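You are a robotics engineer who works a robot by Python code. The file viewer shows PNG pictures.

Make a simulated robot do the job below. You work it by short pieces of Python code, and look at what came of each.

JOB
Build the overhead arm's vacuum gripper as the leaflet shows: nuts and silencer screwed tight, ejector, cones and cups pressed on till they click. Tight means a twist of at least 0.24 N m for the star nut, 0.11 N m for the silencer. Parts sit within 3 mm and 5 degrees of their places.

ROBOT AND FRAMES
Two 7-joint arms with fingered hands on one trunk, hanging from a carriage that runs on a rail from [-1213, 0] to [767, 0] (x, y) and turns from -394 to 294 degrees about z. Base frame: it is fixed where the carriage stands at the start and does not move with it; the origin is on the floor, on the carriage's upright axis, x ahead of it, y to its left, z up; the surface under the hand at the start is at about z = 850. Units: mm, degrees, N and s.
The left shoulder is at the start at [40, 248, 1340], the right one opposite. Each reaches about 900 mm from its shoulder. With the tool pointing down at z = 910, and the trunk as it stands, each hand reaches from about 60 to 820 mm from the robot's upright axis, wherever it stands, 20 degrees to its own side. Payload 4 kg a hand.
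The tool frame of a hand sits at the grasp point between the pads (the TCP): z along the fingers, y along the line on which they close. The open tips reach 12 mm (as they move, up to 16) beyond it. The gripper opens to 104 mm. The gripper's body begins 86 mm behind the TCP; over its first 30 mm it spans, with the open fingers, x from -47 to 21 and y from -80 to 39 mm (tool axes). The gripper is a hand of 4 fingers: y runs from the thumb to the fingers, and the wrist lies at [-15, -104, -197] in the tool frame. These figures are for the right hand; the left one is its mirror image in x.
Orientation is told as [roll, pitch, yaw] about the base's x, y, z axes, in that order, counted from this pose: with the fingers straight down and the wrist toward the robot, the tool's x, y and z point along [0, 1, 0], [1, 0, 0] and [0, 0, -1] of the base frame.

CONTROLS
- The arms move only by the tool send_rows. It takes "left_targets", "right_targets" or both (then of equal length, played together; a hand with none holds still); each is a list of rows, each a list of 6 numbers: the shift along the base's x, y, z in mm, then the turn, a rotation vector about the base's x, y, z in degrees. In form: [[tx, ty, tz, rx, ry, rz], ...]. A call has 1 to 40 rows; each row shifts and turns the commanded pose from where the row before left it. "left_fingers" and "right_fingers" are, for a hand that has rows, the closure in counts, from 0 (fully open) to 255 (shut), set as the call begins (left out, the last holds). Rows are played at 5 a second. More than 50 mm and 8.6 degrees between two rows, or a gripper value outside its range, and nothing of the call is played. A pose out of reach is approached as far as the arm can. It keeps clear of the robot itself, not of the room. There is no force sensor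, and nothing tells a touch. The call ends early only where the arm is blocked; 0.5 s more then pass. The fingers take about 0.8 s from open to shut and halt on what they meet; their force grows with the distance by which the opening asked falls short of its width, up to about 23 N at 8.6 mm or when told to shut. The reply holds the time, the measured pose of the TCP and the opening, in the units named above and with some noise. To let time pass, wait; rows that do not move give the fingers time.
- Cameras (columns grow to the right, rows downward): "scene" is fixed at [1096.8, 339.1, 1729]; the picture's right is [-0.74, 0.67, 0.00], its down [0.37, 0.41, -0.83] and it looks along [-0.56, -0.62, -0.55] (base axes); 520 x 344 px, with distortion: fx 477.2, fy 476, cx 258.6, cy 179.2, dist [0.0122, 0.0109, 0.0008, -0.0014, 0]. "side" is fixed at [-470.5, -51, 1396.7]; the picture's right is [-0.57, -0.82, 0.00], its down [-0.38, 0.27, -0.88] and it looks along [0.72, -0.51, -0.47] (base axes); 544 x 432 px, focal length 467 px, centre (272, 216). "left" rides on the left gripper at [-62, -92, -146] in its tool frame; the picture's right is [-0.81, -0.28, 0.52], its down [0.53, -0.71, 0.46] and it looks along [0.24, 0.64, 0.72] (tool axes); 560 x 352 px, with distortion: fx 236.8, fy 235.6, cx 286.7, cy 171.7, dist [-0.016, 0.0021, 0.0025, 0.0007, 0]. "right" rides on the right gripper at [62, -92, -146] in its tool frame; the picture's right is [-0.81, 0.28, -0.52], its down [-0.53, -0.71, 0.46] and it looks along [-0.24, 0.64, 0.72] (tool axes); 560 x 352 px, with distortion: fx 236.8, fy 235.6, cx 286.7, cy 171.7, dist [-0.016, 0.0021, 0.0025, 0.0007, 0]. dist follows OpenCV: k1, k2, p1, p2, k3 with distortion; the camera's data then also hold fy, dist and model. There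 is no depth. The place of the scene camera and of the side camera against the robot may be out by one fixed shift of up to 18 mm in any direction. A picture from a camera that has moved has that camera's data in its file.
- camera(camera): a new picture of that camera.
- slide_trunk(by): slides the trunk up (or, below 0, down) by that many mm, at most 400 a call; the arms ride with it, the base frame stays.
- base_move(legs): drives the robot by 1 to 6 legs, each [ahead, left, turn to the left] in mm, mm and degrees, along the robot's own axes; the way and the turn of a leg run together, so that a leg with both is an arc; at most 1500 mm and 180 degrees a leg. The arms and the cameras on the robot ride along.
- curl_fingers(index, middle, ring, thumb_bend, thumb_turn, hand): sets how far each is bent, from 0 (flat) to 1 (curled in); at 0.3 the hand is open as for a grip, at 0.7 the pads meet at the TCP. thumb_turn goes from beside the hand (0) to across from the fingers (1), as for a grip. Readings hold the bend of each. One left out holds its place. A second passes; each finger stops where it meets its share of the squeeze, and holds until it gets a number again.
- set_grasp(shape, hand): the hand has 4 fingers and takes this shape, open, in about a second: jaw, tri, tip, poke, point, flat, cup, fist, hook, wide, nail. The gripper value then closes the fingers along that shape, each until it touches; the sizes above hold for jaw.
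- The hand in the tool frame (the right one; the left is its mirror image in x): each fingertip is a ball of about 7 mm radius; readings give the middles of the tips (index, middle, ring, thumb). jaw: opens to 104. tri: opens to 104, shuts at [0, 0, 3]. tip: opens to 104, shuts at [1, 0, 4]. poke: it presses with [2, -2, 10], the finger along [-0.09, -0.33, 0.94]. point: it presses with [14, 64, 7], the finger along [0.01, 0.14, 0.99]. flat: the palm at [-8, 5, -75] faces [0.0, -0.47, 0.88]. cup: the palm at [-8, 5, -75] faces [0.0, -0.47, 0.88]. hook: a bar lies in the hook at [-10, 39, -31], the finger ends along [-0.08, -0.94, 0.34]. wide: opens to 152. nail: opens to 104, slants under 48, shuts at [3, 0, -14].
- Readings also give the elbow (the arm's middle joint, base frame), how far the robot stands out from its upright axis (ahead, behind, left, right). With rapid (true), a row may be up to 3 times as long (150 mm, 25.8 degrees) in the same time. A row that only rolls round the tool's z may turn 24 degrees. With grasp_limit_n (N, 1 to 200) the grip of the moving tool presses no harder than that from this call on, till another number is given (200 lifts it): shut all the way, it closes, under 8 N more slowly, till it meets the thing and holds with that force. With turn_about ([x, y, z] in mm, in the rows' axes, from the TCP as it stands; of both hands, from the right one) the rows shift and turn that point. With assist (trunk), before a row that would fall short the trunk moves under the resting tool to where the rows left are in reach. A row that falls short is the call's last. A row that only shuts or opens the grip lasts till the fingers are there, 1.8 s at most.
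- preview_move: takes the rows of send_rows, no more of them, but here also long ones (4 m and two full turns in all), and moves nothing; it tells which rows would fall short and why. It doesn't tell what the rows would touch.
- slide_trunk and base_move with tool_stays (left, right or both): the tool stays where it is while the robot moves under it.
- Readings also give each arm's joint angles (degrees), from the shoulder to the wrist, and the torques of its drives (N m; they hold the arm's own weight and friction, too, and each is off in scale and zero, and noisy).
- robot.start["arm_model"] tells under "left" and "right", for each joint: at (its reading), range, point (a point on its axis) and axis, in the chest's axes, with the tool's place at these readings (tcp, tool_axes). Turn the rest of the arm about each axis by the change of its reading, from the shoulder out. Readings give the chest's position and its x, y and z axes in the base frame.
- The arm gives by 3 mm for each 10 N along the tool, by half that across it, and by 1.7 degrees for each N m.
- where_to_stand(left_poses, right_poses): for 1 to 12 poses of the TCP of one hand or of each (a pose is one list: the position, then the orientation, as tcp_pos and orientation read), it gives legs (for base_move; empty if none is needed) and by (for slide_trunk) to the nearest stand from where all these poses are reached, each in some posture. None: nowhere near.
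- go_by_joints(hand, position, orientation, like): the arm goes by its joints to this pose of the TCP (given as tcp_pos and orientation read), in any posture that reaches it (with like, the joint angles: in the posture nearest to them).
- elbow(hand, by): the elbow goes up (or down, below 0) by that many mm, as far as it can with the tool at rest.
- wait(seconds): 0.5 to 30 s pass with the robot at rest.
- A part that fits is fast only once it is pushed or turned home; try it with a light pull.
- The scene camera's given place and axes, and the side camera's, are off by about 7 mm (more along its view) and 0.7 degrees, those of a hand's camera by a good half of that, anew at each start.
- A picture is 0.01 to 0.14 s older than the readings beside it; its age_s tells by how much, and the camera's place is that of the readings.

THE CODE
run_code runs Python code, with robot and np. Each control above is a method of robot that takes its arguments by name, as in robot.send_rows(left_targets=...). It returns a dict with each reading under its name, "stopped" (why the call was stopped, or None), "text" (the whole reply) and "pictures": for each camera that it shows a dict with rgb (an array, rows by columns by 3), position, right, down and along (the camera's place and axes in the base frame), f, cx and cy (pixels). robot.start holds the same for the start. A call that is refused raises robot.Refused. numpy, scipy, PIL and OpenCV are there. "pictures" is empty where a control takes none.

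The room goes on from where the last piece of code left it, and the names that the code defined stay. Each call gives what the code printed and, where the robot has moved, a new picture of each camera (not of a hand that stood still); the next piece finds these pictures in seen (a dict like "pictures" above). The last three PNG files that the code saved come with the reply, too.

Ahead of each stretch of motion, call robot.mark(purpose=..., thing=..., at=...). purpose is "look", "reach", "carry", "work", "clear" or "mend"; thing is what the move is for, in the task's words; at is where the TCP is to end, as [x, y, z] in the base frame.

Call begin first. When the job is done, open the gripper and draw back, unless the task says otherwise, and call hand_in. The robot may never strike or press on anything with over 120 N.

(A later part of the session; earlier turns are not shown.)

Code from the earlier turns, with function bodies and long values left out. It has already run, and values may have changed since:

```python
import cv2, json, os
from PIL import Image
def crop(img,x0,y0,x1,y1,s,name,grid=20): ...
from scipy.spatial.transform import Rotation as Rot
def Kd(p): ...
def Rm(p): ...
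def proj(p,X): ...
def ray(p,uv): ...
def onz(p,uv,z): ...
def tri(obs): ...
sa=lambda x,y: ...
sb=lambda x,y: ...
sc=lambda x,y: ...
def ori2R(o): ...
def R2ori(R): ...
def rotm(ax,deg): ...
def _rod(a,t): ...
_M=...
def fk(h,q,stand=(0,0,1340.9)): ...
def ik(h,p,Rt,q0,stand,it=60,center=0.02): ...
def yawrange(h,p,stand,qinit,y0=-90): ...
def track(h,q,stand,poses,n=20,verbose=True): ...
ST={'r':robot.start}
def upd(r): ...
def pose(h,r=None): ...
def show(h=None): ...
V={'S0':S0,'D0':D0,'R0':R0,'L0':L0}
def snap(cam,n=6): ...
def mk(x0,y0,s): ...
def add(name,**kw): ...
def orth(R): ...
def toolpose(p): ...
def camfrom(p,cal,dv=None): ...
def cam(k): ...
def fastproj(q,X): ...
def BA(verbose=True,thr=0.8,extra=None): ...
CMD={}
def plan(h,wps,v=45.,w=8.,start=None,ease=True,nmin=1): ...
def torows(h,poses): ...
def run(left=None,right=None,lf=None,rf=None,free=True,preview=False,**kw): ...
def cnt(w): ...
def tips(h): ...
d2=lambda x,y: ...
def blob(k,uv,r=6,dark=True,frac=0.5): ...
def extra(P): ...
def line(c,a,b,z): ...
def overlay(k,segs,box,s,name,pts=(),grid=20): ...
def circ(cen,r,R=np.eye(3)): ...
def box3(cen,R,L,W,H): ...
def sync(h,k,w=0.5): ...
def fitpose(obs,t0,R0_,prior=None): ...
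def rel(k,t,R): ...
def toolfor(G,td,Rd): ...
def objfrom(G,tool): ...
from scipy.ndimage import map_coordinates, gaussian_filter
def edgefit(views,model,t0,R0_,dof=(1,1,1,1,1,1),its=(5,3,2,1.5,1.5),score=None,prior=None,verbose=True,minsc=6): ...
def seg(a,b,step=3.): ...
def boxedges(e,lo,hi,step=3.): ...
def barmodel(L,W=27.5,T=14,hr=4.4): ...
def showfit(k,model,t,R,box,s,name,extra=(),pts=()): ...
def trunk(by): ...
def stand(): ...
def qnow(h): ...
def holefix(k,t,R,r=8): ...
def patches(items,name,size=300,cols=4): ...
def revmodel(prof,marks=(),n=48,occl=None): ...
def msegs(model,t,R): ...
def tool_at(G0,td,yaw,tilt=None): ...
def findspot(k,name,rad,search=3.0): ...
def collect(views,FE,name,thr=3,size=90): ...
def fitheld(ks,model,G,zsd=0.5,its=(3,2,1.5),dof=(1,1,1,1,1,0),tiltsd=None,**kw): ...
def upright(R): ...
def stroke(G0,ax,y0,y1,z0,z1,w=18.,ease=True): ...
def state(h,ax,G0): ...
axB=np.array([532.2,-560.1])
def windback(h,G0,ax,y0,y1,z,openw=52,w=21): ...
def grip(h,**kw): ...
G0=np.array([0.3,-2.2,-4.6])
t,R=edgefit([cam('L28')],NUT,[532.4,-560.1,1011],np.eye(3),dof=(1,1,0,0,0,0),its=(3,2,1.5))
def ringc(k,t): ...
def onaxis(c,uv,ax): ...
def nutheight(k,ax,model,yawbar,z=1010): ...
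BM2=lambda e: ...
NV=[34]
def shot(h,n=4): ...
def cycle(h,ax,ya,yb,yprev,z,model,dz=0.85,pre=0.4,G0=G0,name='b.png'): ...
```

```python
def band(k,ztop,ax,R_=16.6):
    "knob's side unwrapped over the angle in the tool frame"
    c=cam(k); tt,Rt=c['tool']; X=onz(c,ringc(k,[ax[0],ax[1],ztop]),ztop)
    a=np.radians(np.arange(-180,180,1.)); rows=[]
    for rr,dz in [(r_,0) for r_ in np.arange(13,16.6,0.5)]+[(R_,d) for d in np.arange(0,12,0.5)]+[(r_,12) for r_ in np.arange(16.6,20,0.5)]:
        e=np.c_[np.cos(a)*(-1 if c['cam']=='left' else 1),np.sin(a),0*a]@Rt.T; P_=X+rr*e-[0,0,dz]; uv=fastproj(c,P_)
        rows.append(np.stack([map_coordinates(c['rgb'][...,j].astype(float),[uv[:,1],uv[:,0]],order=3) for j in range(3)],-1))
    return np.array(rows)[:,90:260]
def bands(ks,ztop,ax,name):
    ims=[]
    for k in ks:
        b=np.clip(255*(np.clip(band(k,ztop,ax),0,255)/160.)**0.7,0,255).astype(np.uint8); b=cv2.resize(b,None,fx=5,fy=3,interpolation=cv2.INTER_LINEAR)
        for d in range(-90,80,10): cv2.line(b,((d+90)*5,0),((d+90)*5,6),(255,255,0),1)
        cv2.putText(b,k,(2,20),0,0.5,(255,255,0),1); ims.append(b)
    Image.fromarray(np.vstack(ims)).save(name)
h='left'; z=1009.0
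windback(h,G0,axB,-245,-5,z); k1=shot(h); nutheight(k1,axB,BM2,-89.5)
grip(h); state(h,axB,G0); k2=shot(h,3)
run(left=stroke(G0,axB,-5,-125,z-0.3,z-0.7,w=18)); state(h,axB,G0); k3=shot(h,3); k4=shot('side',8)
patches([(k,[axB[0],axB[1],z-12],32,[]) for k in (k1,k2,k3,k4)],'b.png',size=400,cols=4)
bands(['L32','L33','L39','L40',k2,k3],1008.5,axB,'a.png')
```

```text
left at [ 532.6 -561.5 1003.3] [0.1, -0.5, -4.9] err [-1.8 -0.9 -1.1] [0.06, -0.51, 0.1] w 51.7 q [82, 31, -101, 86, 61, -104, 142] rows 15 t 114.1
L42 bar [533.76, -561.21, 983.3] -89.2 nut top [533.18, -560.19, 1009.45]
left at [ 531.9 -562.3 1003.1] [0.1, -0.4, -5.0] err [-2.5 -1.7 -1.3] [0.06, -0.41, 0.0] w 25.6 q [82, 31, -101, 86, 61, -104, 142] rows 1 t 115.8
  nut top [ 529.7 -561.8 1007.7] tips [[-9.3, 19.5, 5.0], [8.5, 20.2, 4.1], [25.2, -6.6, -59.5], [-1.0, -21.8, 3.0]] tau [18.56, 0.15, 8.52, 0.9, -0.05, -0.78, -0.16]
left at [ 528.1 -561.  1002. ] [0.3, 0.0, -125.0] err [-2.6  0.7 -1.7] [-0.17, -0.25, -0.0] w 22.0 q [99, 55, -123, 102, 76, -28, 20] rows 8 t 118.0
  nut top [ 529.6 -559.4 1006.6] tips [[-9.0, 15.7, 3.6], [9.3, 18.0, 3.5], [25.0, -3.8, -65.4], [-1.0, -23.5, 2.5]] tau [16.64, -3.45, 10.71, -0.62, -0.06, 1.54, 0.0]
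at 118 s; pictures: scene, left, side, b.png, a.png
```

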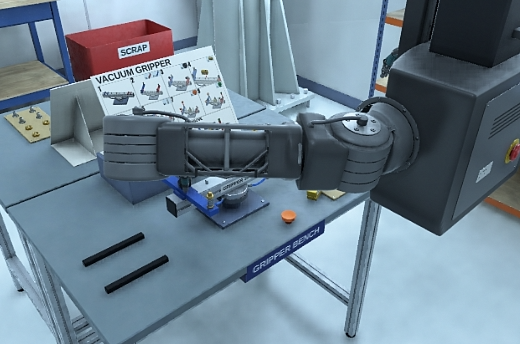

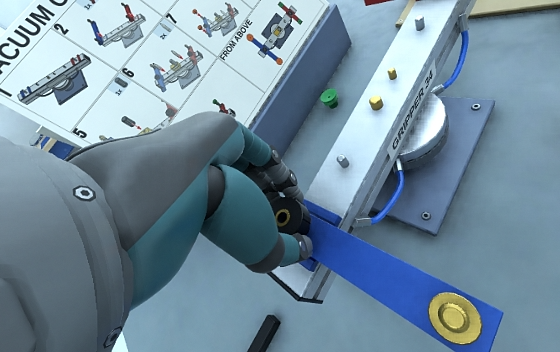

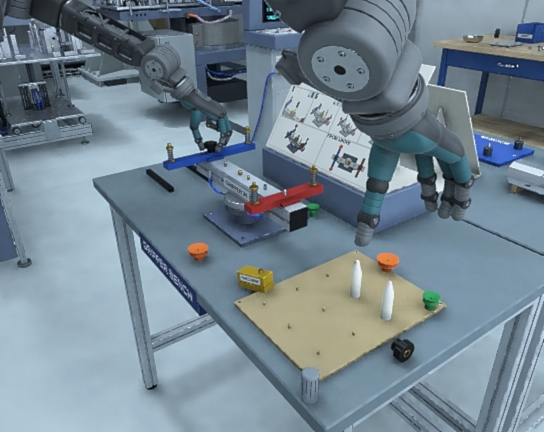

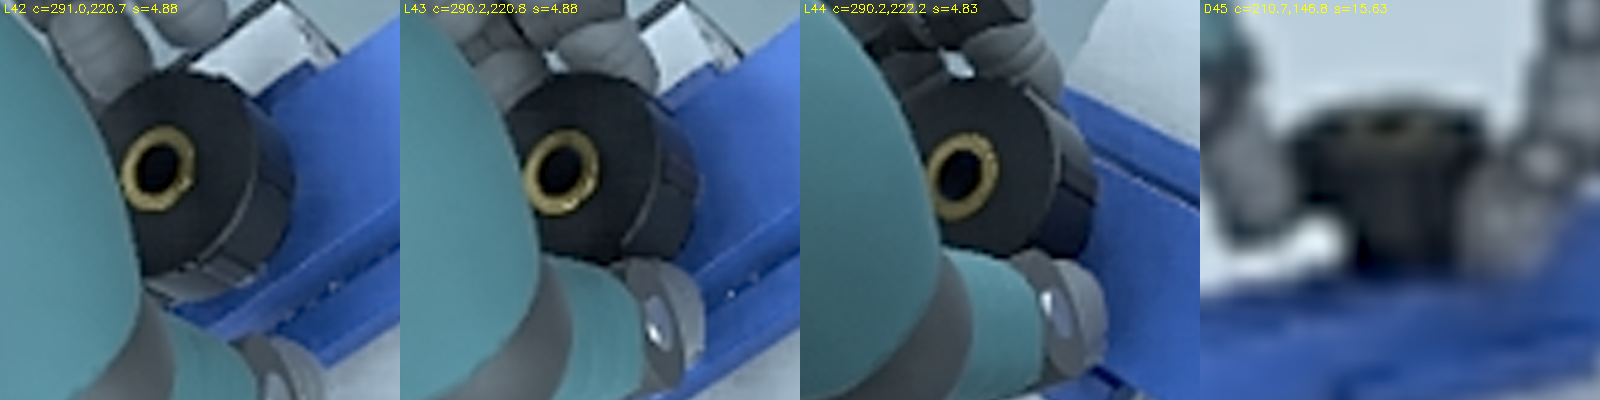

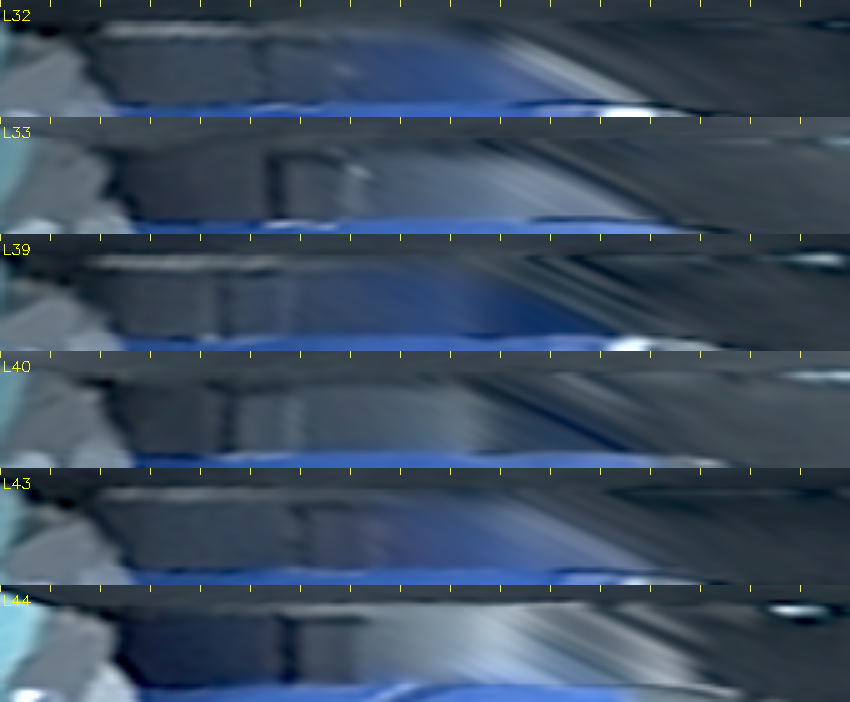

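```python
ks=[k2,k3]
run(left=stroke(G0,axB+[0.7,0],-125,-185,z-0.5,z-0.7,w=18)); state(h,axB,G0); ks.append(shot(h,3))
bands(ks,1008,axB,'a.png')
```

```text
left at [ 531.4 -559.9 1000.9] [0.5, 0.0, 175.0] err [ 0.7 -0.3 -2.8] [-0.5, 0.04, -0.0] w 22.6 q [81, 47, -98, 76, 125, -63, -81] rows 5 t 119.4
  nut top [ 533.6 -560.4 1005.5] tips [[-9.1, 17.1, 4.7], [7.9, 18.5, 3.5], [25.0, -3.8, -65.4], [-1.8, -22.8, 3.0]] tau [18.58, -0.57, 10.23, -0.49, 0.89, 0.94, -0.23]
at 119 s; pictures: scene, left, side, a.png
```

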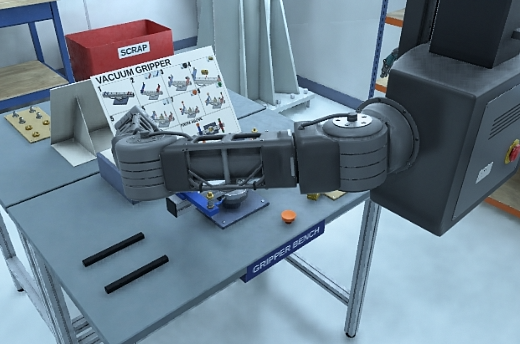

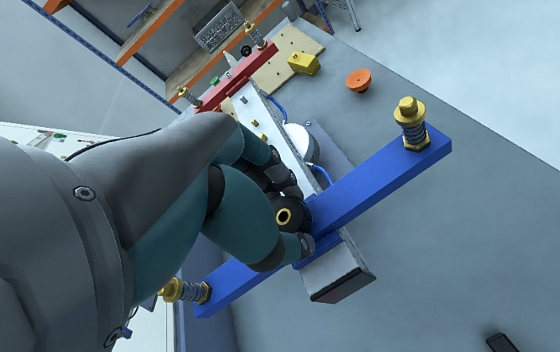

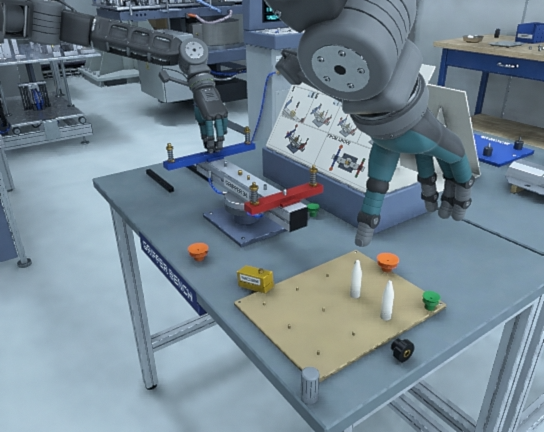

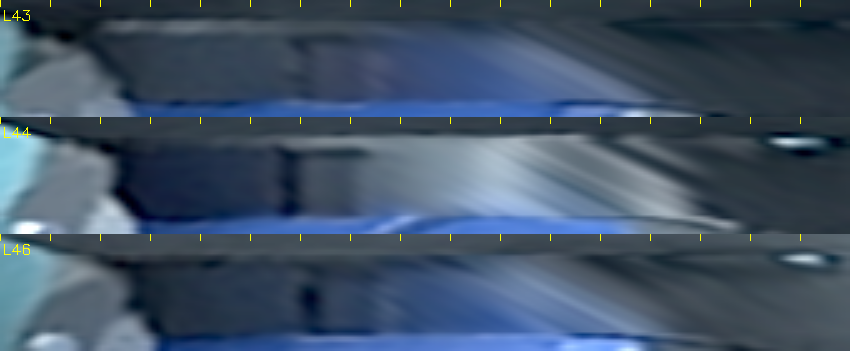

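```python
run(left=stroke(G0,axB,-185,-260,z,z,w=18)); state(h,axB,G0); ks.append(shot(h,3)); nutheight(ks[-1],axB,BM2,-89.5)
bands(ks,1008,axB,'a.png')
```

```text
left at [ 534.7 -559.4 1000.9] [-0.1, 0.0, 100.4] err [ 2.6 -1.5 -3.5] [0.02, -0.1, 0.4] w 22.7 q [83, 22, -103, 47, 116, -105, -146] rows 6 t 121.1
  nut top [ 534.8 -561.6 1005.5] tips [[-8.3, 18.2, 4.8], [8.2, 18.7, 4.1], [25.0, -3.8, -65.4], [-1.1, -21.7, 2.5]] tau [21.52, -2.91, 7.99, 0.19, 1.35, -0.28, -0.32]
L47 bar [532.88, -559.33, 983.3] -89.2 nut top [532.33, -559.89, 1006.72]
at 121 s; pictures: scene, left, side, a.png
```

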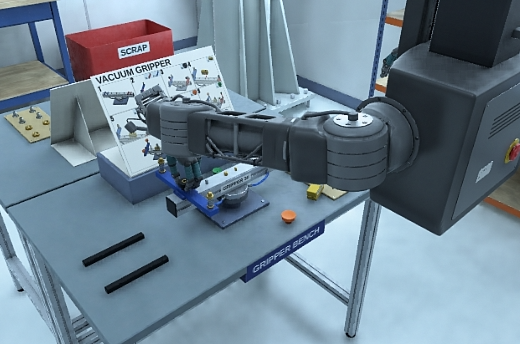

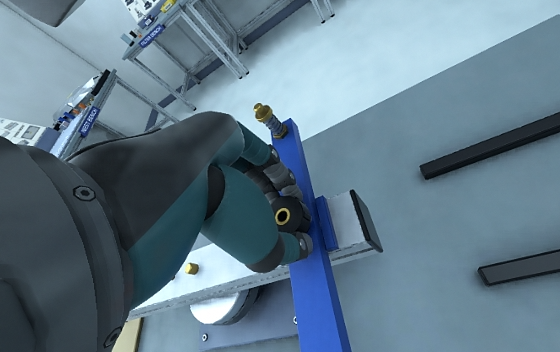

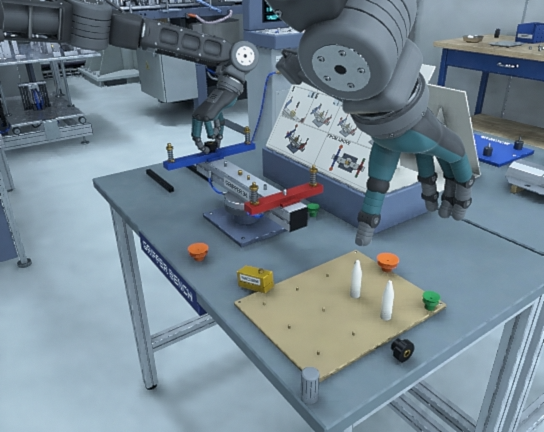

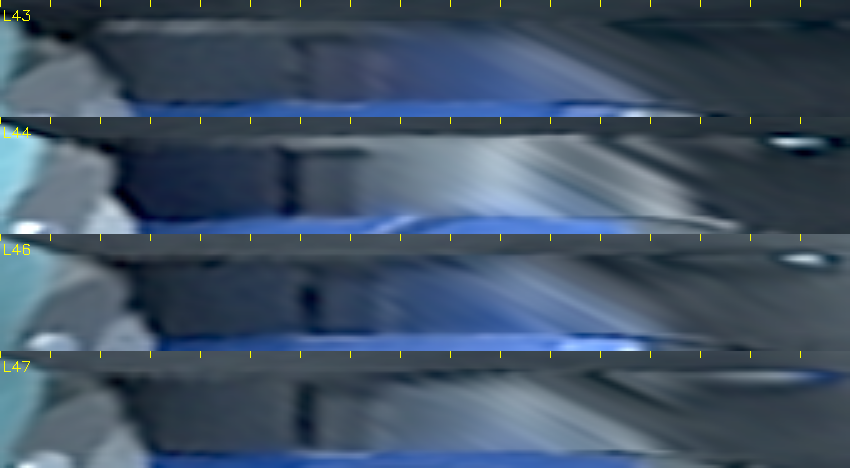

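```python
sync('left',ks[-1],0.7)
z=1007.8
windback(h,G0,axB,-260,-5,z); k1=shot(h); nutheight(k1,axB,BM2,-89.5); print(cam(k1)['tool'][0]-CMD[h][0])
sync(h,k1,0.7)
run(left=[tool_at(G0,[axB[0],axB[1],z],-5)],lf=255); state(h,axB,G0); k2=shot(h,3)
run(left=stroke(G0,axB,-5,-85,z-0.2,z-0.4,w=18)); state(h,axB,G0); k3=shot(h,3); k4=shot('side',8)
ks=[k2,k3]
patches([(k,[axB[0],axB[1],z-12],32,[]) for k in (k1,k2,k3,k4)],'b.png',size=400,cols=4)
bands(ks,1007.5,axB,'a.png')
```

```text
left at [ 530.6 -560.8 1003.1] [0.1, -0.4, -5.1] err [-3.8 -0.2 -0.1] [0.06, -0.41, -0.1] w 52.3 q [85, 30, -104, 87, 64, -103, 142] rows 16 t 125.1
L48 bar [532.57, -560.61, 983.3] -89.0 nut top [532.0, -559.57, 1008.4]
[-3.4 -0.1  0.6]
left at [ 533.8 -559.3 1003.2] [0.4, 0.1, -5.0] err [-0.6  1.3  0. ] [0.41, 0.06, -0.0] w 39.5 q [84, 31, -104, 87, 64, -103, 142] rows 1 t 125.8
  nut top [ 531.6 -558.8 1007.8] tips [[-8.7, 25.0, 4.1], [9.1, 25.7, 3.6], [24.8, -7.5, -55.5], [0.0, -26.9, 3.7]] tau [18.21, 0.58, 8.56, -0.01, -0.29, -0.73, -0.03]
left at [ 533.  -559.  1001.9] [0.5, 0.0, -84.9] err [ 0.9  3.3 -0.9] [0.04, -0.5, 0.1] w 24.4 q [94, 52, -116, 109, 44, -56, 81] rows 6 t 128.0
  nut top [ 533.1 -556.8 1006.5] tips [[-8.9, 18.9, 3.5], [8.6, 17.1, 3.1], [24.8, -4.8, -65.4], [-4.8, -21.9, 3.7]] tau [17.01, -3.63, 11.83, 1.92, -0.49, 1.55, -0.06]
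at 128 s; pictures: scene, left, side, b.png, a.png
```

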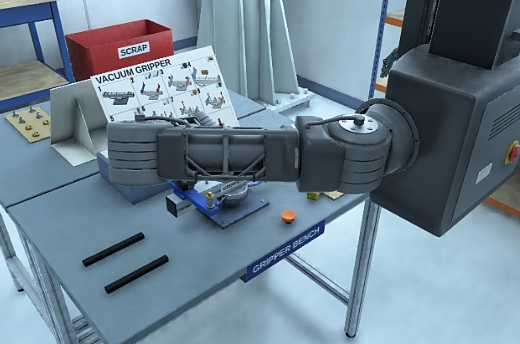

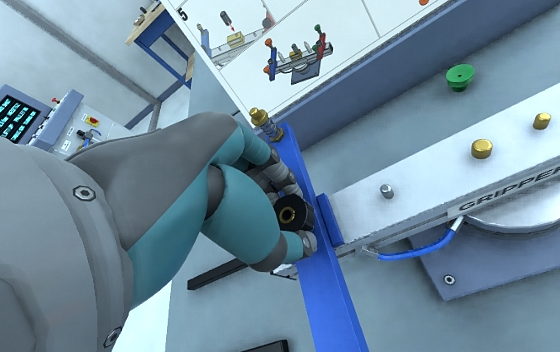

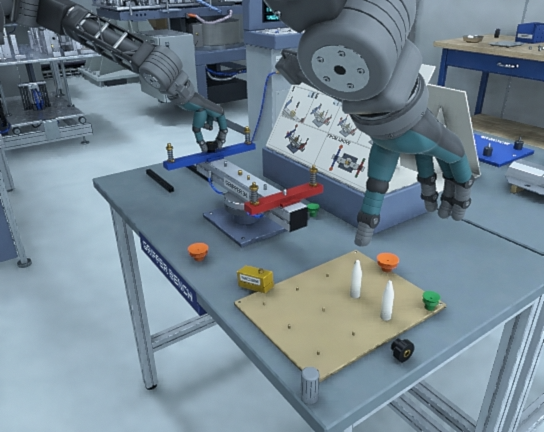

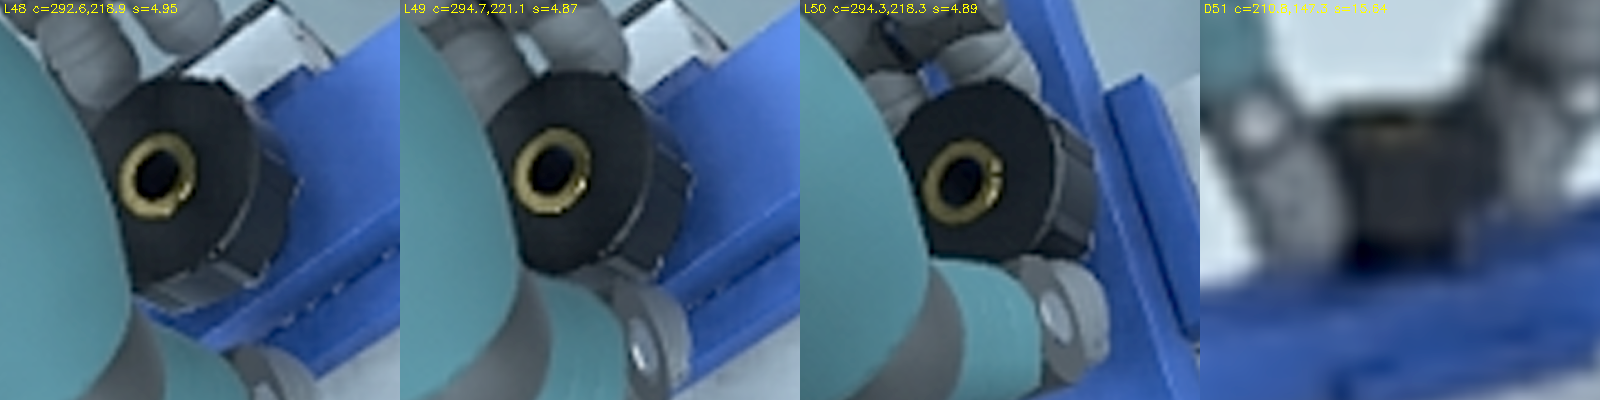

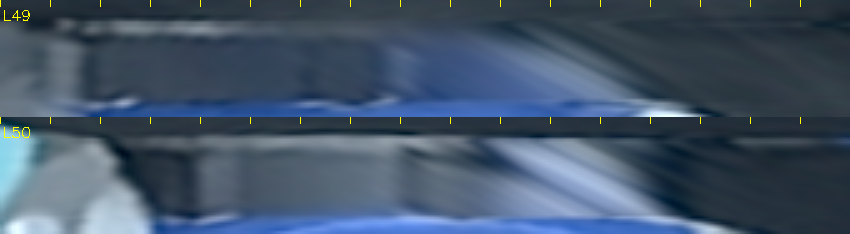

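```python
run(left=stroke(G0,axB+[0,-1],-85,-115,z-0.2,z-0.2,w=10)); state(h,axB,G0); ks.append(shot(h,3))
bands(ks,1007.5,axB,'a.png')
```

```text
left at [ 528.6 -561.1 1004.2] [0.5, -0.2, -114.8] err [-2.4  1.9  1.2] [-0.39, -0.37, 0.2] w 22.4 q [97, 55, -121, 105, 60, -33, 43] rows 4 t 129.2
  nut top [ 529.8 -559.2 1008.8] tips [[-9.1, 15.8, 4.1], [10.8, 18.3, 2.3], [24.8, -4.8, -65.4], [-2.8, -21.7, 3.2]] tau [17.54, -1.02, 11.67, -1.66, -0.66, 1.03, -0.34]
at 129 s; pictures: scene, left, side, a.png
```

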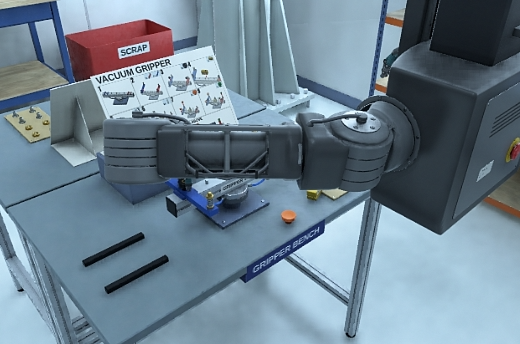

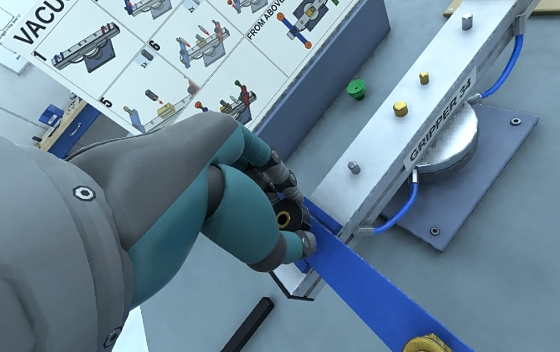

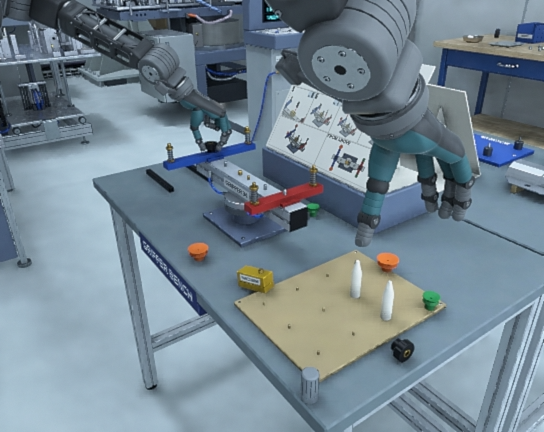

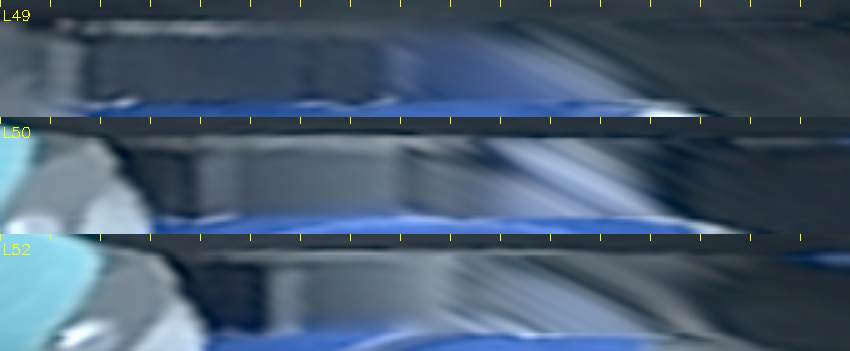

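```python
run(left=stroke(G0,axB+[1,-1.5],-115,-140,z-0.6,z-0.6,w=8)); state(h,axB,G0); ks.append(shot(h,3))
bands(ks,1007.5,axB,'a.png')
def wrench(h,r=None):
    "torque about the vertical through the TCP, from the wrist drives alone is ambiguous: give axes"
    r=r or ST['r']; p,R,pts,axs=fk(h,r[h+'_joint angles'],stand()); return np.vstack([np.cross(axs,(p-pts)/1000).T,axs.T]).T
print(np.round(wrench('left'),2).tolist())
patches([(k,[axB[0],axB[1],z-12],32,[]) for k in ks],'b.png',size=400,cols=4)
```

```text
left at [ 525.7 -556.2 1001.4] [0.1, -0.2, -140.2] err [-5.6  6.6 -1.2] [-0.21, 0.09, -0.2] w 23.0 q [95, 55, -118, 98, 101, -29, -18] rows 5 t 130.7
  nut top [ 527.6 -555.  1006. ] tips [[-7.6, 11.8, 2.7], [9.3, 18.3, 3.0], [24.8, -4.8, -65.4], [-7.9, -18.0, 1.7]] tau [19.31, 3.3, 11.92, -6.19, -1.37, 1.82, -0.31]
[[0.01, -0.34, 0.52, -1.0, -0.02, 0.0], [0.49, -0.02, 0.0, -0.0, 0.08, 1.0], [-0.21, -0.28, 0.45, -0.83, 0.55, -0.05], [-0.4, 0.34, 0.0, 0.26, 0.32, -0.91], [-0.11, 0.08, 0.03, 0.6, 0.69, 0.41], [-0.1, -0.17, 0.1, -0.79, 0.58, 0.18], [-0.03, 0.02, 0.01, 0.46, 0.39, 0.8]]
at 131 s; pictures: scene, left, side, a.png, b.png
```

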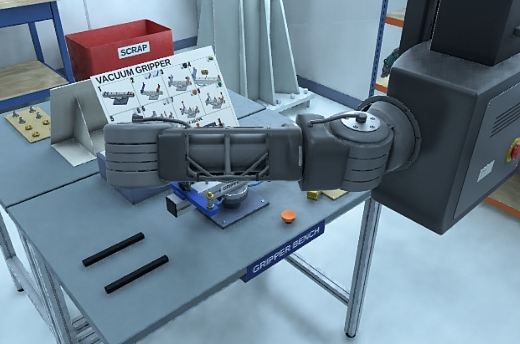

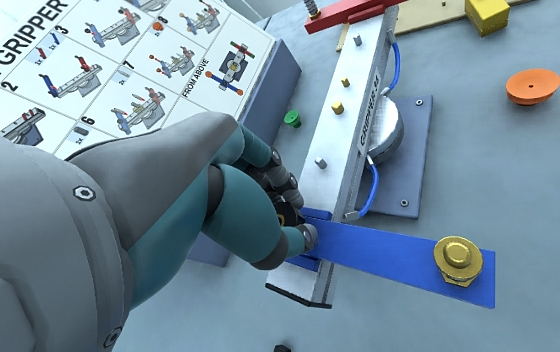

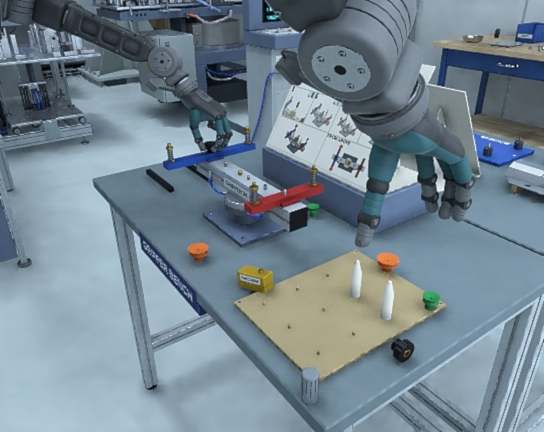

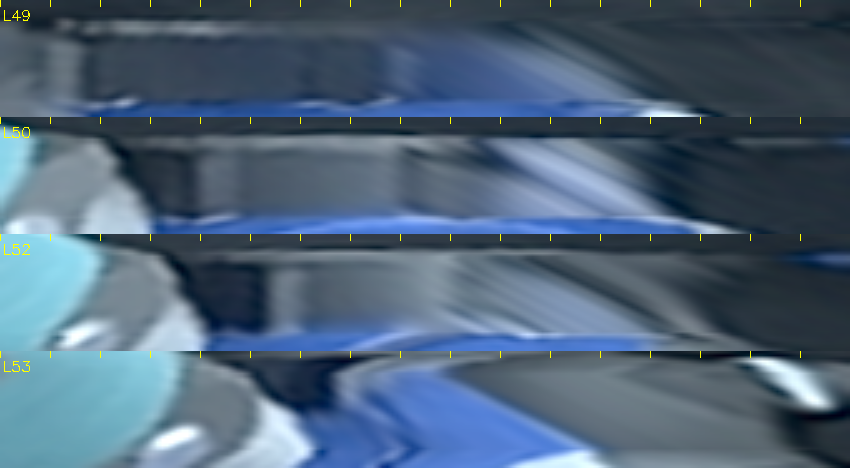

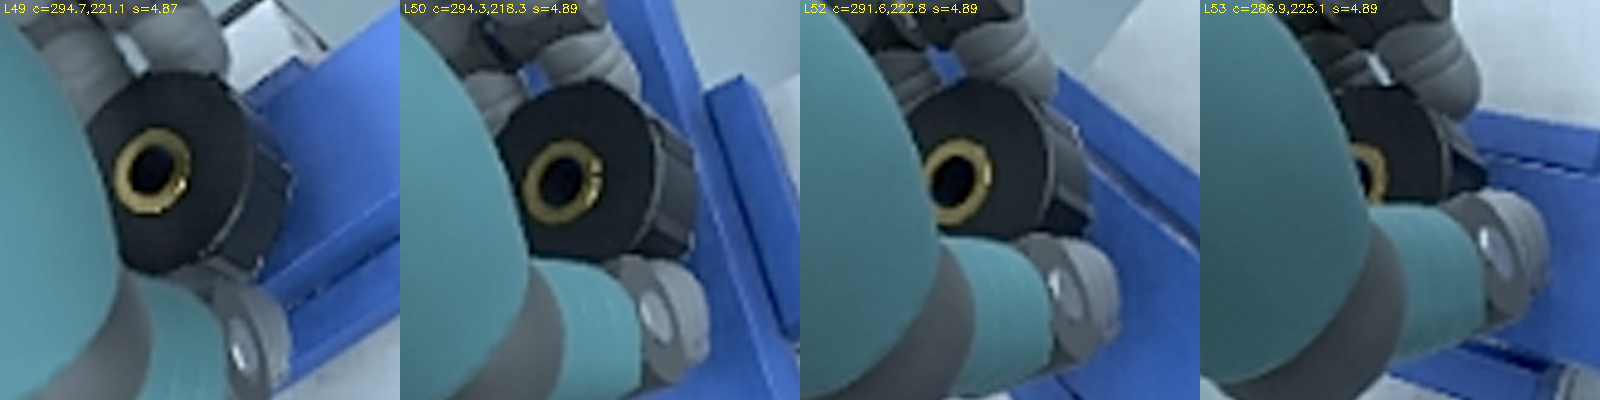

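```python
def taus(h,n=4):
    T=[ST['r'][h+'_joint torques']];Pp=[ST['r'][h+'_tcp_pos']];O=[ST['r'][h+'_orientation']]
    for i in range(n):
        r=upd(robot.wait(seconds=0.5)); T.append(r[h+'_joint torques']);Pp.append(r[h+'_tcp_pos']);O.append(r[h+'_orientation'])
    T=np.array(T); print('tau',T.mean(0).round(2).tolist(),'sd',T.std(0).round(2).tolist(),'pos',np.mean(Pp,0),np.std(Pp,0).round(2).tolist(),np.mean(O,0).round(2).tolist()); return T.mean(0)
def twist(h,d,pt,q):
    p,R,pts,axs=fk(h,q,stand()); A=np.hstack([np.cross(axs,(np.array(pt)-pts)/1000),axs])
    sg=np.array([1.0,1.0,0.8,0.8,0.15,0.15,0.05]); pr=np.array([30,30,30,0.15,0.15,2.0])
    M=A.T@(A/sg[:,None]**2)+np.diag(1/pr**2); w=np.linalg.solve(M,A.T@(d/sg**2)); print('force',w[:3].round(1),'torque',w[3:].round(2).tolist(),'sd',np.sqrt(np.diag(np.linalg.inv(M)))[5].round(2),'res',(d-A@w).round(2).tolist()); return w
T1=taus('left'); q1=qnow('left'); print(ST['r']['left_fingertips'])
robot.mark(purpose='work',thing='star nut',at=CMD['left'][0].tolist())
r=run(left=[tuple(CMD['left'])],lf=cnt(52)); T0=taus('left')
twist('left',T1-T0,[532.4,-560.1,1001],q1)
k=shot('left'); ks.append(k); bands([ks[1],ks[2],k],1007.5,axB,'a.png'); print(cam(k)['tool'][0]-CMD[h][0])
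```

```text
tau [19.49, 2.79, 11.46, -6.33, -1.32, 1.9, -0.43] sd [0.41, 0.29, 0.31, 0.11, 0.09, 0.05, 0.06] pos [ 525.6 -556.2 1001.4] [0.07, 0.06, 0.05] [0.06, -0.22, -140.46]
[[-7.6, 11.8, 2.7], [9.3, 18.3, 3.0], [24.8, -4.8, -65.4], [-7.4, -18.3, 1.1]]
left at [ 529.1 -561.9 1002.8] [-0.1, -0.2, -139.9] err [-2.2  0.9  0.2] [-0.05, 0.22, 0.1] w 51.6 q [94, 55, -118, 97, 102, -30, -19] rows 1 t 134.4
tau [15.9, -0.15, 9.17, -0.5, 0.29, 0.38, -0.09] sd [0.18, 0.48, 0.1, 0.13, 0.03, 0.05, 0.03] pos [ 529.1 -562.  1002.9] [0.0, 0.05, 0.05] [-0.1, -0.2, -139.9]
force [  5.1 -12.   -0.6] torque [-0.01, -0.02, 0.17] sd 0.12 res [-0.2, 0.07, 0.26, 0.4, -0.07, -0.0, 0.01]
[-1.8  0.9  0.3]
at 136 s; pictures: scene, left, side, a.png
```

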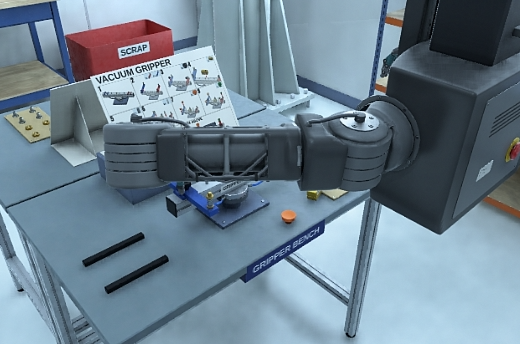

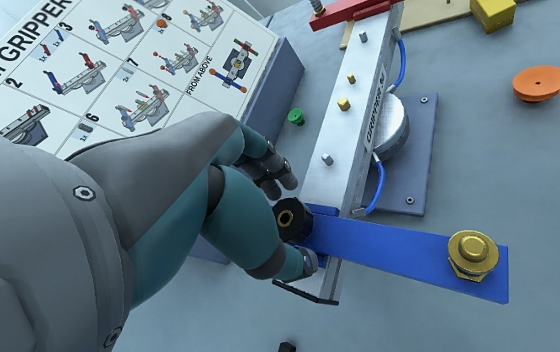

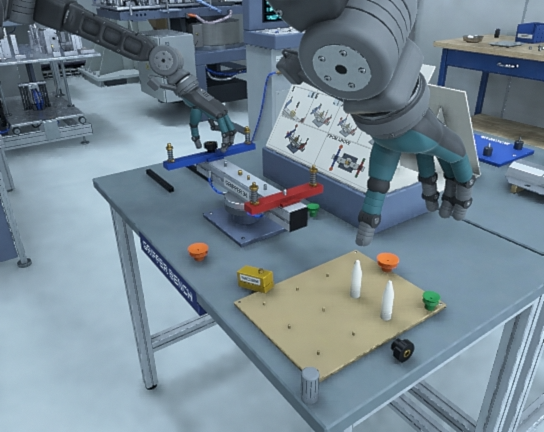

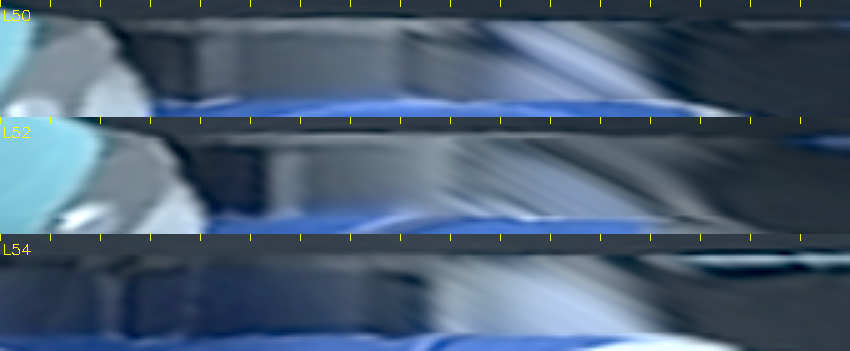

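```python
sync(h,k,1.0); c=cam(k); X=onz(c,ringc(k,[532.4,-560,1007.5]),1007.5); print(X)
G0=np.array([0.0,-2.0,-4.0]); ax=np.array([532.6,-560.2])
run(left=[tool_at(G0,[ax[0],ax[1],1007.5],-140)]*2)
grip(h); print(ST['r']['left_fingertips']); Tb=taus(h,2); k0=shot(h,3); ks=[k0]
y=-140
for dy in (8,8):
    run(left=stroke(G0,ax,y,y-dy,1007.5,1007.5,w=4,ease=False)); y-=dy; print(ST['r']['left_fingertips']); T=taus(h,2); twist(h,T-Tb,[532.4,-560.1,1001],qnow(h)); ks.append(shot(h,3))
bands(ks,1007.5,axB,'a.png'); patches([(k_,[axB[0],axB[1],z-12],32,[]) for k_ in ks],'b.png',size=400,cols=3)
```

```text
[ 532.1 -561.5 1007.5]
left at [ 530.9 -560.8 1002.7] [0.3, 0.1, -140.1] err [-0.2  0.7 -0.8] [-0.17, -0.27, -0.1] w 51.5 q [94, 56, -118, 97, 101, -30, -18] rows 2 t 137.4
left at [ 530.9 -560.5 1002.5] [0.2, 0.2, -140.1] err [-0.2  1.  -1. ] [-0.02, -0.28, -0.1] w 21.4 q [94, 55, -118, 97, 101, -30, -18] rows 1 t 139.8
[[-8.8, 18.6, 3.8], [9.1, 17.9, 4.1], [25.3, -4.8, -65.8], [0.5, -21.9, 2.9]]
tau [18.05, -1.18, 11.8, -0.13, 0.57, 0.98, -0.01] sd [0.53, 0.07, 0.3, 0.25, 0.02, 0.12, 0.05] pos [ 530.8 -560.5 1002.5] [0.08, 0.05, 0.05] [0.2, 0.17, -140.1]
left at [ 531.8 -563.  1003.6] [0.4, 0.1, -147.8] err [ 0.9 -1.7  0.1] [-0.29, -0.3, 0.2] w 21.3 q [92, 55, -114, 94, 111, -34, -34] rows 2 t 141.7
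[[-8.9, 19.0, 4.3], [8.6, 16.8, 4.2], [25.3, -4.8, -65.8], [-3.7, -22.3, 3.4]]
tau [17.64, -0.27, 10.5, 0.76, 0.59, 0.27, -0.06] sd [0.08, 0.35, 0.29, 0.41, 0.08, 0.04, 0.02] pos [ 531.8 -562.9 1003.5] [0.05, 0.19, 0.09] [0.37, 0.07, -147.6]
force [1.6 3.3 0.6] torque [-0.02, 0.0, -0.1] sd 0.11 res [0.35, 0.26, -0.36, 0.35, -0.01, 0.02, 0.0]
left at [ 531.7 -563.  1003.5] [0.3, 0.0, -155.3] err [ 0.9 -2.   0. ] [-0.27, -0.12, 0.7] w 21.0 q [88, 54, -110, 90, 117, -39, -47] rows 2 t 143.5
[[-8.1, 18.6, 4.4], [8.5, 17.3, 4.4], [25.3, -3.7, -66.5], [-4.7, -22.3, 2.7]]
tau [18.09, -0.18, 10.68, 1.12, 0.69, 0.11, -0.3] sd [0.29, 0.34, 0.33, 0.11, 0.04, 0.15, 0.02] pos [ 531.8 -562.4 1003.3] [0.17, 0.78, 0.28] [0.37, 0.07, -155.2]
force [1.4 3.8 1.9] torque [-0.02, 0.04, -0.46] sd 0.11 res [0.31, 0.77, -0.66, 0.16, 0.08, 0.04, -0.01]
at 145 s; pictures: scene, left, side, a.png, b.png
```

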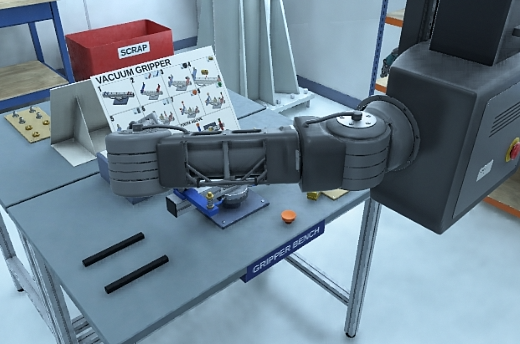

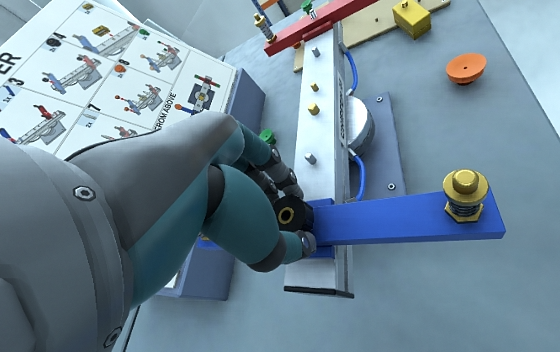

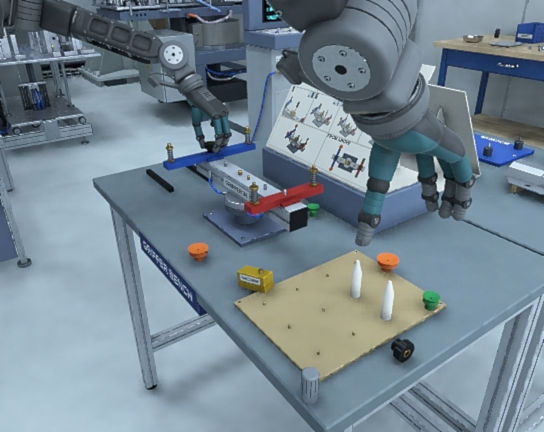

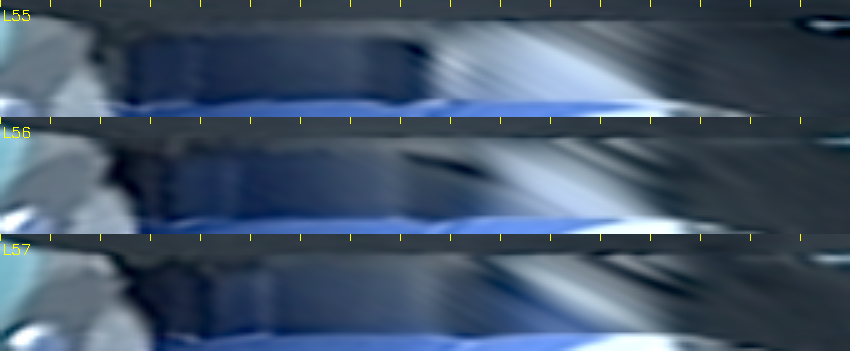

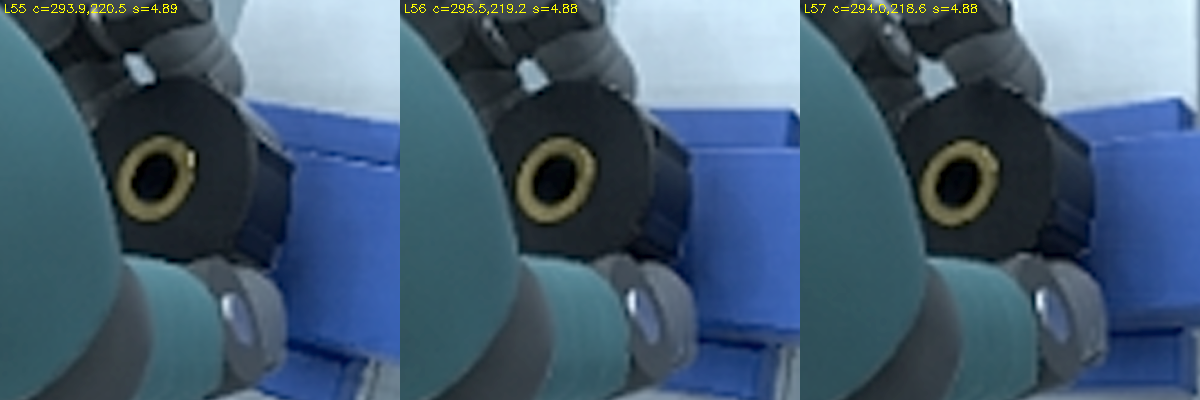

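```python
def Rside(al,yaw=0):
    a=np.radians(al); z=np.array([np.cos(a),0,-np.sin(a)]); y=np.array([0,-1.,0]); return rotm([0,0,1],yaw)@np.c_[np.cross(y,z),y,z]
kc=np.array([-141.3,-520.7,868.8])
for st in [(299.6,-89.1,1337),(299.6,-89.1,1240),(200,-89.1,1337),(150,-89.1,1337)]:
    print(st)
    Rg=Rside(20)
    track('right',qnow('right'),st,[(kc-60*Rg[:,2]+[0,0,30],Rg),(kc,Rg),(kc+[0,0,100],Rg),([222,-560,1060],rotm([0,0,1],110)@rotm([0,1,0],90)@Rg)])
```

```text
(299.6, -89.1, 1337)
[-197.7 -520.7  919.3] [ 70.   0. -90.] err 197.3 [-64. 107.   8.  70.  45.  47. 105.] elbow [-256.  -149.3 1352.3]
[-141.3 -520.7  868.8] [ 70.   0. -90.] err 279.8 [-64. 109.   4.  74.  59.  42.  90.] elbow [-252.8 -157.7 1356.1]
[-141.3 -520.7  968.8] [ 70.   0. -90.] err 270.1 [-64. 113.   5.  74.  52.  53. 105.] elbow [-243.5 -178.2 1366.2]
[222, -560, 1060] [-20.   0.  20.] err 131.8 [-64. 145.  42.  98. -20.  29.  73.] elbow [-113.2 -306.  1438.2]
(299.6, -89.1, 1240)
[-197.7 -520.7  919.3] [ 70.   0. -90.] err 59.7 [-64. 109.  10.  70.  37.  58. 121.] elbow [-252.2 -159.2 1260.3]
[-141.3 -520.7  868.8] [ 70.   0. -90.] err 103.5 [-64. 110.   9.  80.  45.  47. 109.] elbow [-250.4 -163.5 1262.3]
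[-141.3 -520.7  968.8] [ 70.   0. -90.] err 93.5 [-63. 118.   3.  74.  50.  66. 118.] elbow [-231.1 -199.8 1282. ]
[222, -560, 1060] [-20.   0.  20.] err 0.0 [-58. 145.  48.  94. -24.  41.  84.] elbow [-111.5 -294.3 1369.7]
(200, -89.1, 1337)
[-197.7 -520.7  919.3] [ 70.   0. -90.] err 208.4 [-64. 112.   6.  79.  59.  44.  93.] elbow [-345.  -174.3 1364.4]
[-141.3 -520.7  868.8] [ 70.   0. -90.] err 240.9 [-64. 112.  10.  95.  66.  28.  83.] elbow [-343.4 -177.6 1366.3]
[-141.3 -520.7  968.8] [ 70.   0. -90.] err 235.6 [-64. 120.   5.  86.  66.  49.  92.] elbow [-325.2 -208.8 1381.3]
[222, -560, 1060] [-20.   0.  20.] err 127.4 [-64. 145.  47. 107. -30.  17.  87.] elbow [-211.1 -306.1 1440.5]
(150, -89.1, 1337)
[-197.7 -520.7  919.3] [ 70.   0. -90.] err 203.2 [-64. 131.  -9.  85.  86.  56.  81.] elbow [-343.9 -247.6 1400.7]
[-141.3 -520.7  868.8] [ 70.   0. -90.] err 287.5 [-64. 115.  12.  96.  74.  28.  73.] elbow [-387.7 -188.3 1371.8]
[-141.3 -520.7  968.8] [ 70.   0. -90.] err 251.8 [-64. 123.   6.  91.  74.  46.  85.] elbow [-364.7 -223.5 1388.6]
[222, -560, 1060] [-20.   0.  20.] err 142.6 [-64. 145.  49. 110. -35.  13.  93.] elbow [-260.5 -306.1 1441.4]
at 145 s; pictures: none, as the robot has not moved
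```

```python
rng=np.random.default_rng(0)
def sols(h,p,R,st,n=14):
    out=[]
    for i in range(n):
        lo,hi=_M[h]['rg'].T; q0=lo+(hi-lo)*(0.15+0.7*rng.random(7)) if i else np.array([20,60,-50,70,20,-40,60.])
        q,e=ik(h,np.array(p,float),R,q0,st,90)
        if e<1 and not any(np.abs(q-o).max()<25 for o in out): out.append(q)
    for q in out: print('   ',np.round(q),'elbow',fk(h,q,st)[2][3],'wrist',fk(h,q,st)[2][5])
    return out
for st in [(299.6,-89.1,1240),(299.6,-89.1,1180),(150,-89.1,1337),(150,-89.1,1260),(299.6,-110,1240),(299.6,-70,1240)]:
    print(st); sols('right',kc,Rside(20),st)
print(robot.where_to_stand(right_poses=[list(kc)+[70,0,-90],[222,-560,1020,-20,0,0]])['text'])
```

```text
(299.6, -89.1, 1240)
    [ 11.  35.  18.  58. 104. -80. -17.] elbow [-142.6 -126.8  992. ] wrist [-331.8 -416.3  922.1]
    [ 43.  69. -81.  58.   8.  60. 133.] elbow [-237.4 -152.2 1136.4] wrist [-331.7 -416.2  922.1]
    [  66.   13.  117.   58.  -26. -113.  -56.] elbow [ -42.9 -323.5 1102. ] wrist [-331.8 -416.2  922. ]
    [  63.   68. -112.   58. -155.  -62.  -55.] elbow [-235.5 -176.  1161.8] wrist [-331.8 -416.2  922. ]
(299.6, -89.1, 1180)
    [  8.  39.  19.  68. 107. -79.  -8.] elbow [-158.3 -109.6  939.8] wrist [-331.8 -416.3  922.1]
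    [ 48.  77. -82.  68.   6.  57. 138.] elbow [-255.3 -130.  1113.8] wrist [-331.7 -416.2  922.1]
    [  82.   14.  127.   68.  -47. -113.  -62.] elbow [ -48.  -348.3 1120.2] wrist [-331.8 -416.2  922. ]
    [ 94.  26. 145.  69. 107. 100. 110.] elbow [-101.3 -331.5 1175.5] wrist [-331.8 -416.2  922.1]
(150, -89.1, 1337)
    [  5.  22.  10.  64. 100. -66. -22.] elbow [-222.5 -102.9 1041.8] wrist [-331.8 -416.3  922.1]
    [ 25.  55. -61.  65.  -1.  44. 127.] elbow [-344.8 -149.4 1152.7] wrist [-331.8 -416.2  922.1]
    [  54.   56. -111.   64. -141.  -49.  -73.] elbow [-346.9 -208.8 1207. ] wrist [-331.8 -416.2  922. ]
(150, -89.1, 1260)
    [  0.  27.   9.  81. 101. -62.  -9.] elbow [-251.   -76.8  974.3] wrist [-331.8 -416.3  922.1]
    [ 85.   4. 145.  81. 129. 100. 102.] elbow [-131.1 -363.8 1207.6] wrist [-331.8 -416.2  922.1]
    [  62.   67. -110.   81. -147.  -41.  -68.] elbow [-382.5 -180.2 1179.3] wrist [-331.8 -416.2  922. ]
    [ 40.  68. -80.  81.  14.  37. 123.] elbow [-384.6 -150.3 1148. ] wrist [-331.8 -416.2  922.1]
    [  76.   -6.  130.   81.  -33. -108.  -68.] elbow [ -80.2 -354.  1161.4] wrist [-331.8 -416.2  922. ]
(299.6, -110, 1240)
(299.6, -70, 1240)
    [ -2.  90. -65.  67.  43.  70. 111.] elbow [-220.6 -244.7 1209.8] wrist [-331.8 -416.2  922.1]
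    [ -10.   90.  -56.   67. -137.  -70.  -69.] elbow [-220.7 -244.5 1209.5] wrist [-331.8 -416.2  922. ]
    [ 149.  134. -145.   67.  -44.   70.  154.] elbow [-180.5 -121.7 1044.1] wrist [-331.7 -416.2  922.1]
    [-13.  31.  53.  67. 103. -87. -16.] elbow [-110.8 -146.7  976.9] wrist [-331.8 -416.3  922.1]
legs: [[-1.0, -69.3, 0.0]]
by: -200.0
at 145 s; pictures: scene, side
```

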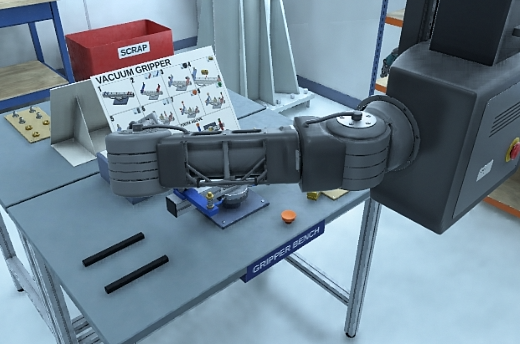

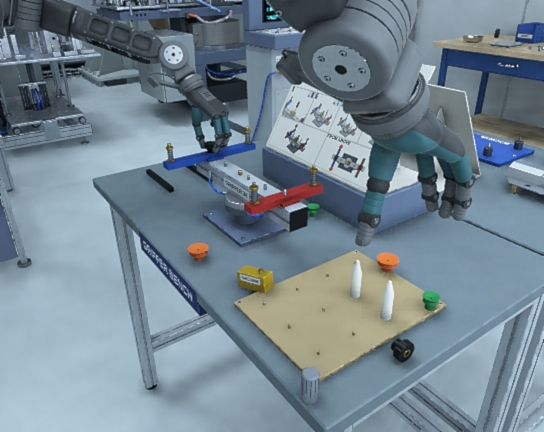

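```python
robot.mark(purpose='clear',thing='star nut',at=[545,-440,1185])
p,Rc=CMD['left']
ps=[(p,Rc)]*2+plan('left',[(p+[0,0,50],None),([540,-480,1140],[0,0,-140]),([545,-440,1185],[0,0,-130])],v=42)
r=run(left=ps,lf=cnt(56))
kL=shot('left'); kD=shot('side',8)
robot.mark(purpose='reach',thing='star nut',at=kc.tolist())
r=upd(robot.set_grasp(shape='tri',hand='right')); print(r['right_fingertips'])
kR=shot('right',6); sync('right',kR,1.0); print(CMD['right'][0])
Rg=Rside(20); pre=kc-30*Rg[:,2]+[0,0,25+110]
psR=plan('right',[(pre,Rg)],v=40,w=7)
r=run(right=psR,preview=True)
```

```text
left at [ 546.4 -440.5 1185. ] [0.3, 0.2, -130.0] err [ 1.4 -0.5  0. ] [-0.04, -0.36, -0.0] w 56.3 q [115, 80, -108, 130, 91, -56, 10] rows 9 t 147.8
[[7.5, 58.5, 2.4], [-9.0, 59.1, 3.9], [-26.1, -5.5, -52.5], [0.1, -59.2, 1.6]]
[-187.2 -415.3 1146.9]
every row is in reach
right fingertips at the last pose, as now bent (base frame): [[-163.0, -578.0, 1021.0], [-168.0, -579.0, 1005.0], [-226.0, -514.0, 1008.0], [-167.0, -460.0, 1014.0]]
at 149 s; pictures: scene, left, side
```

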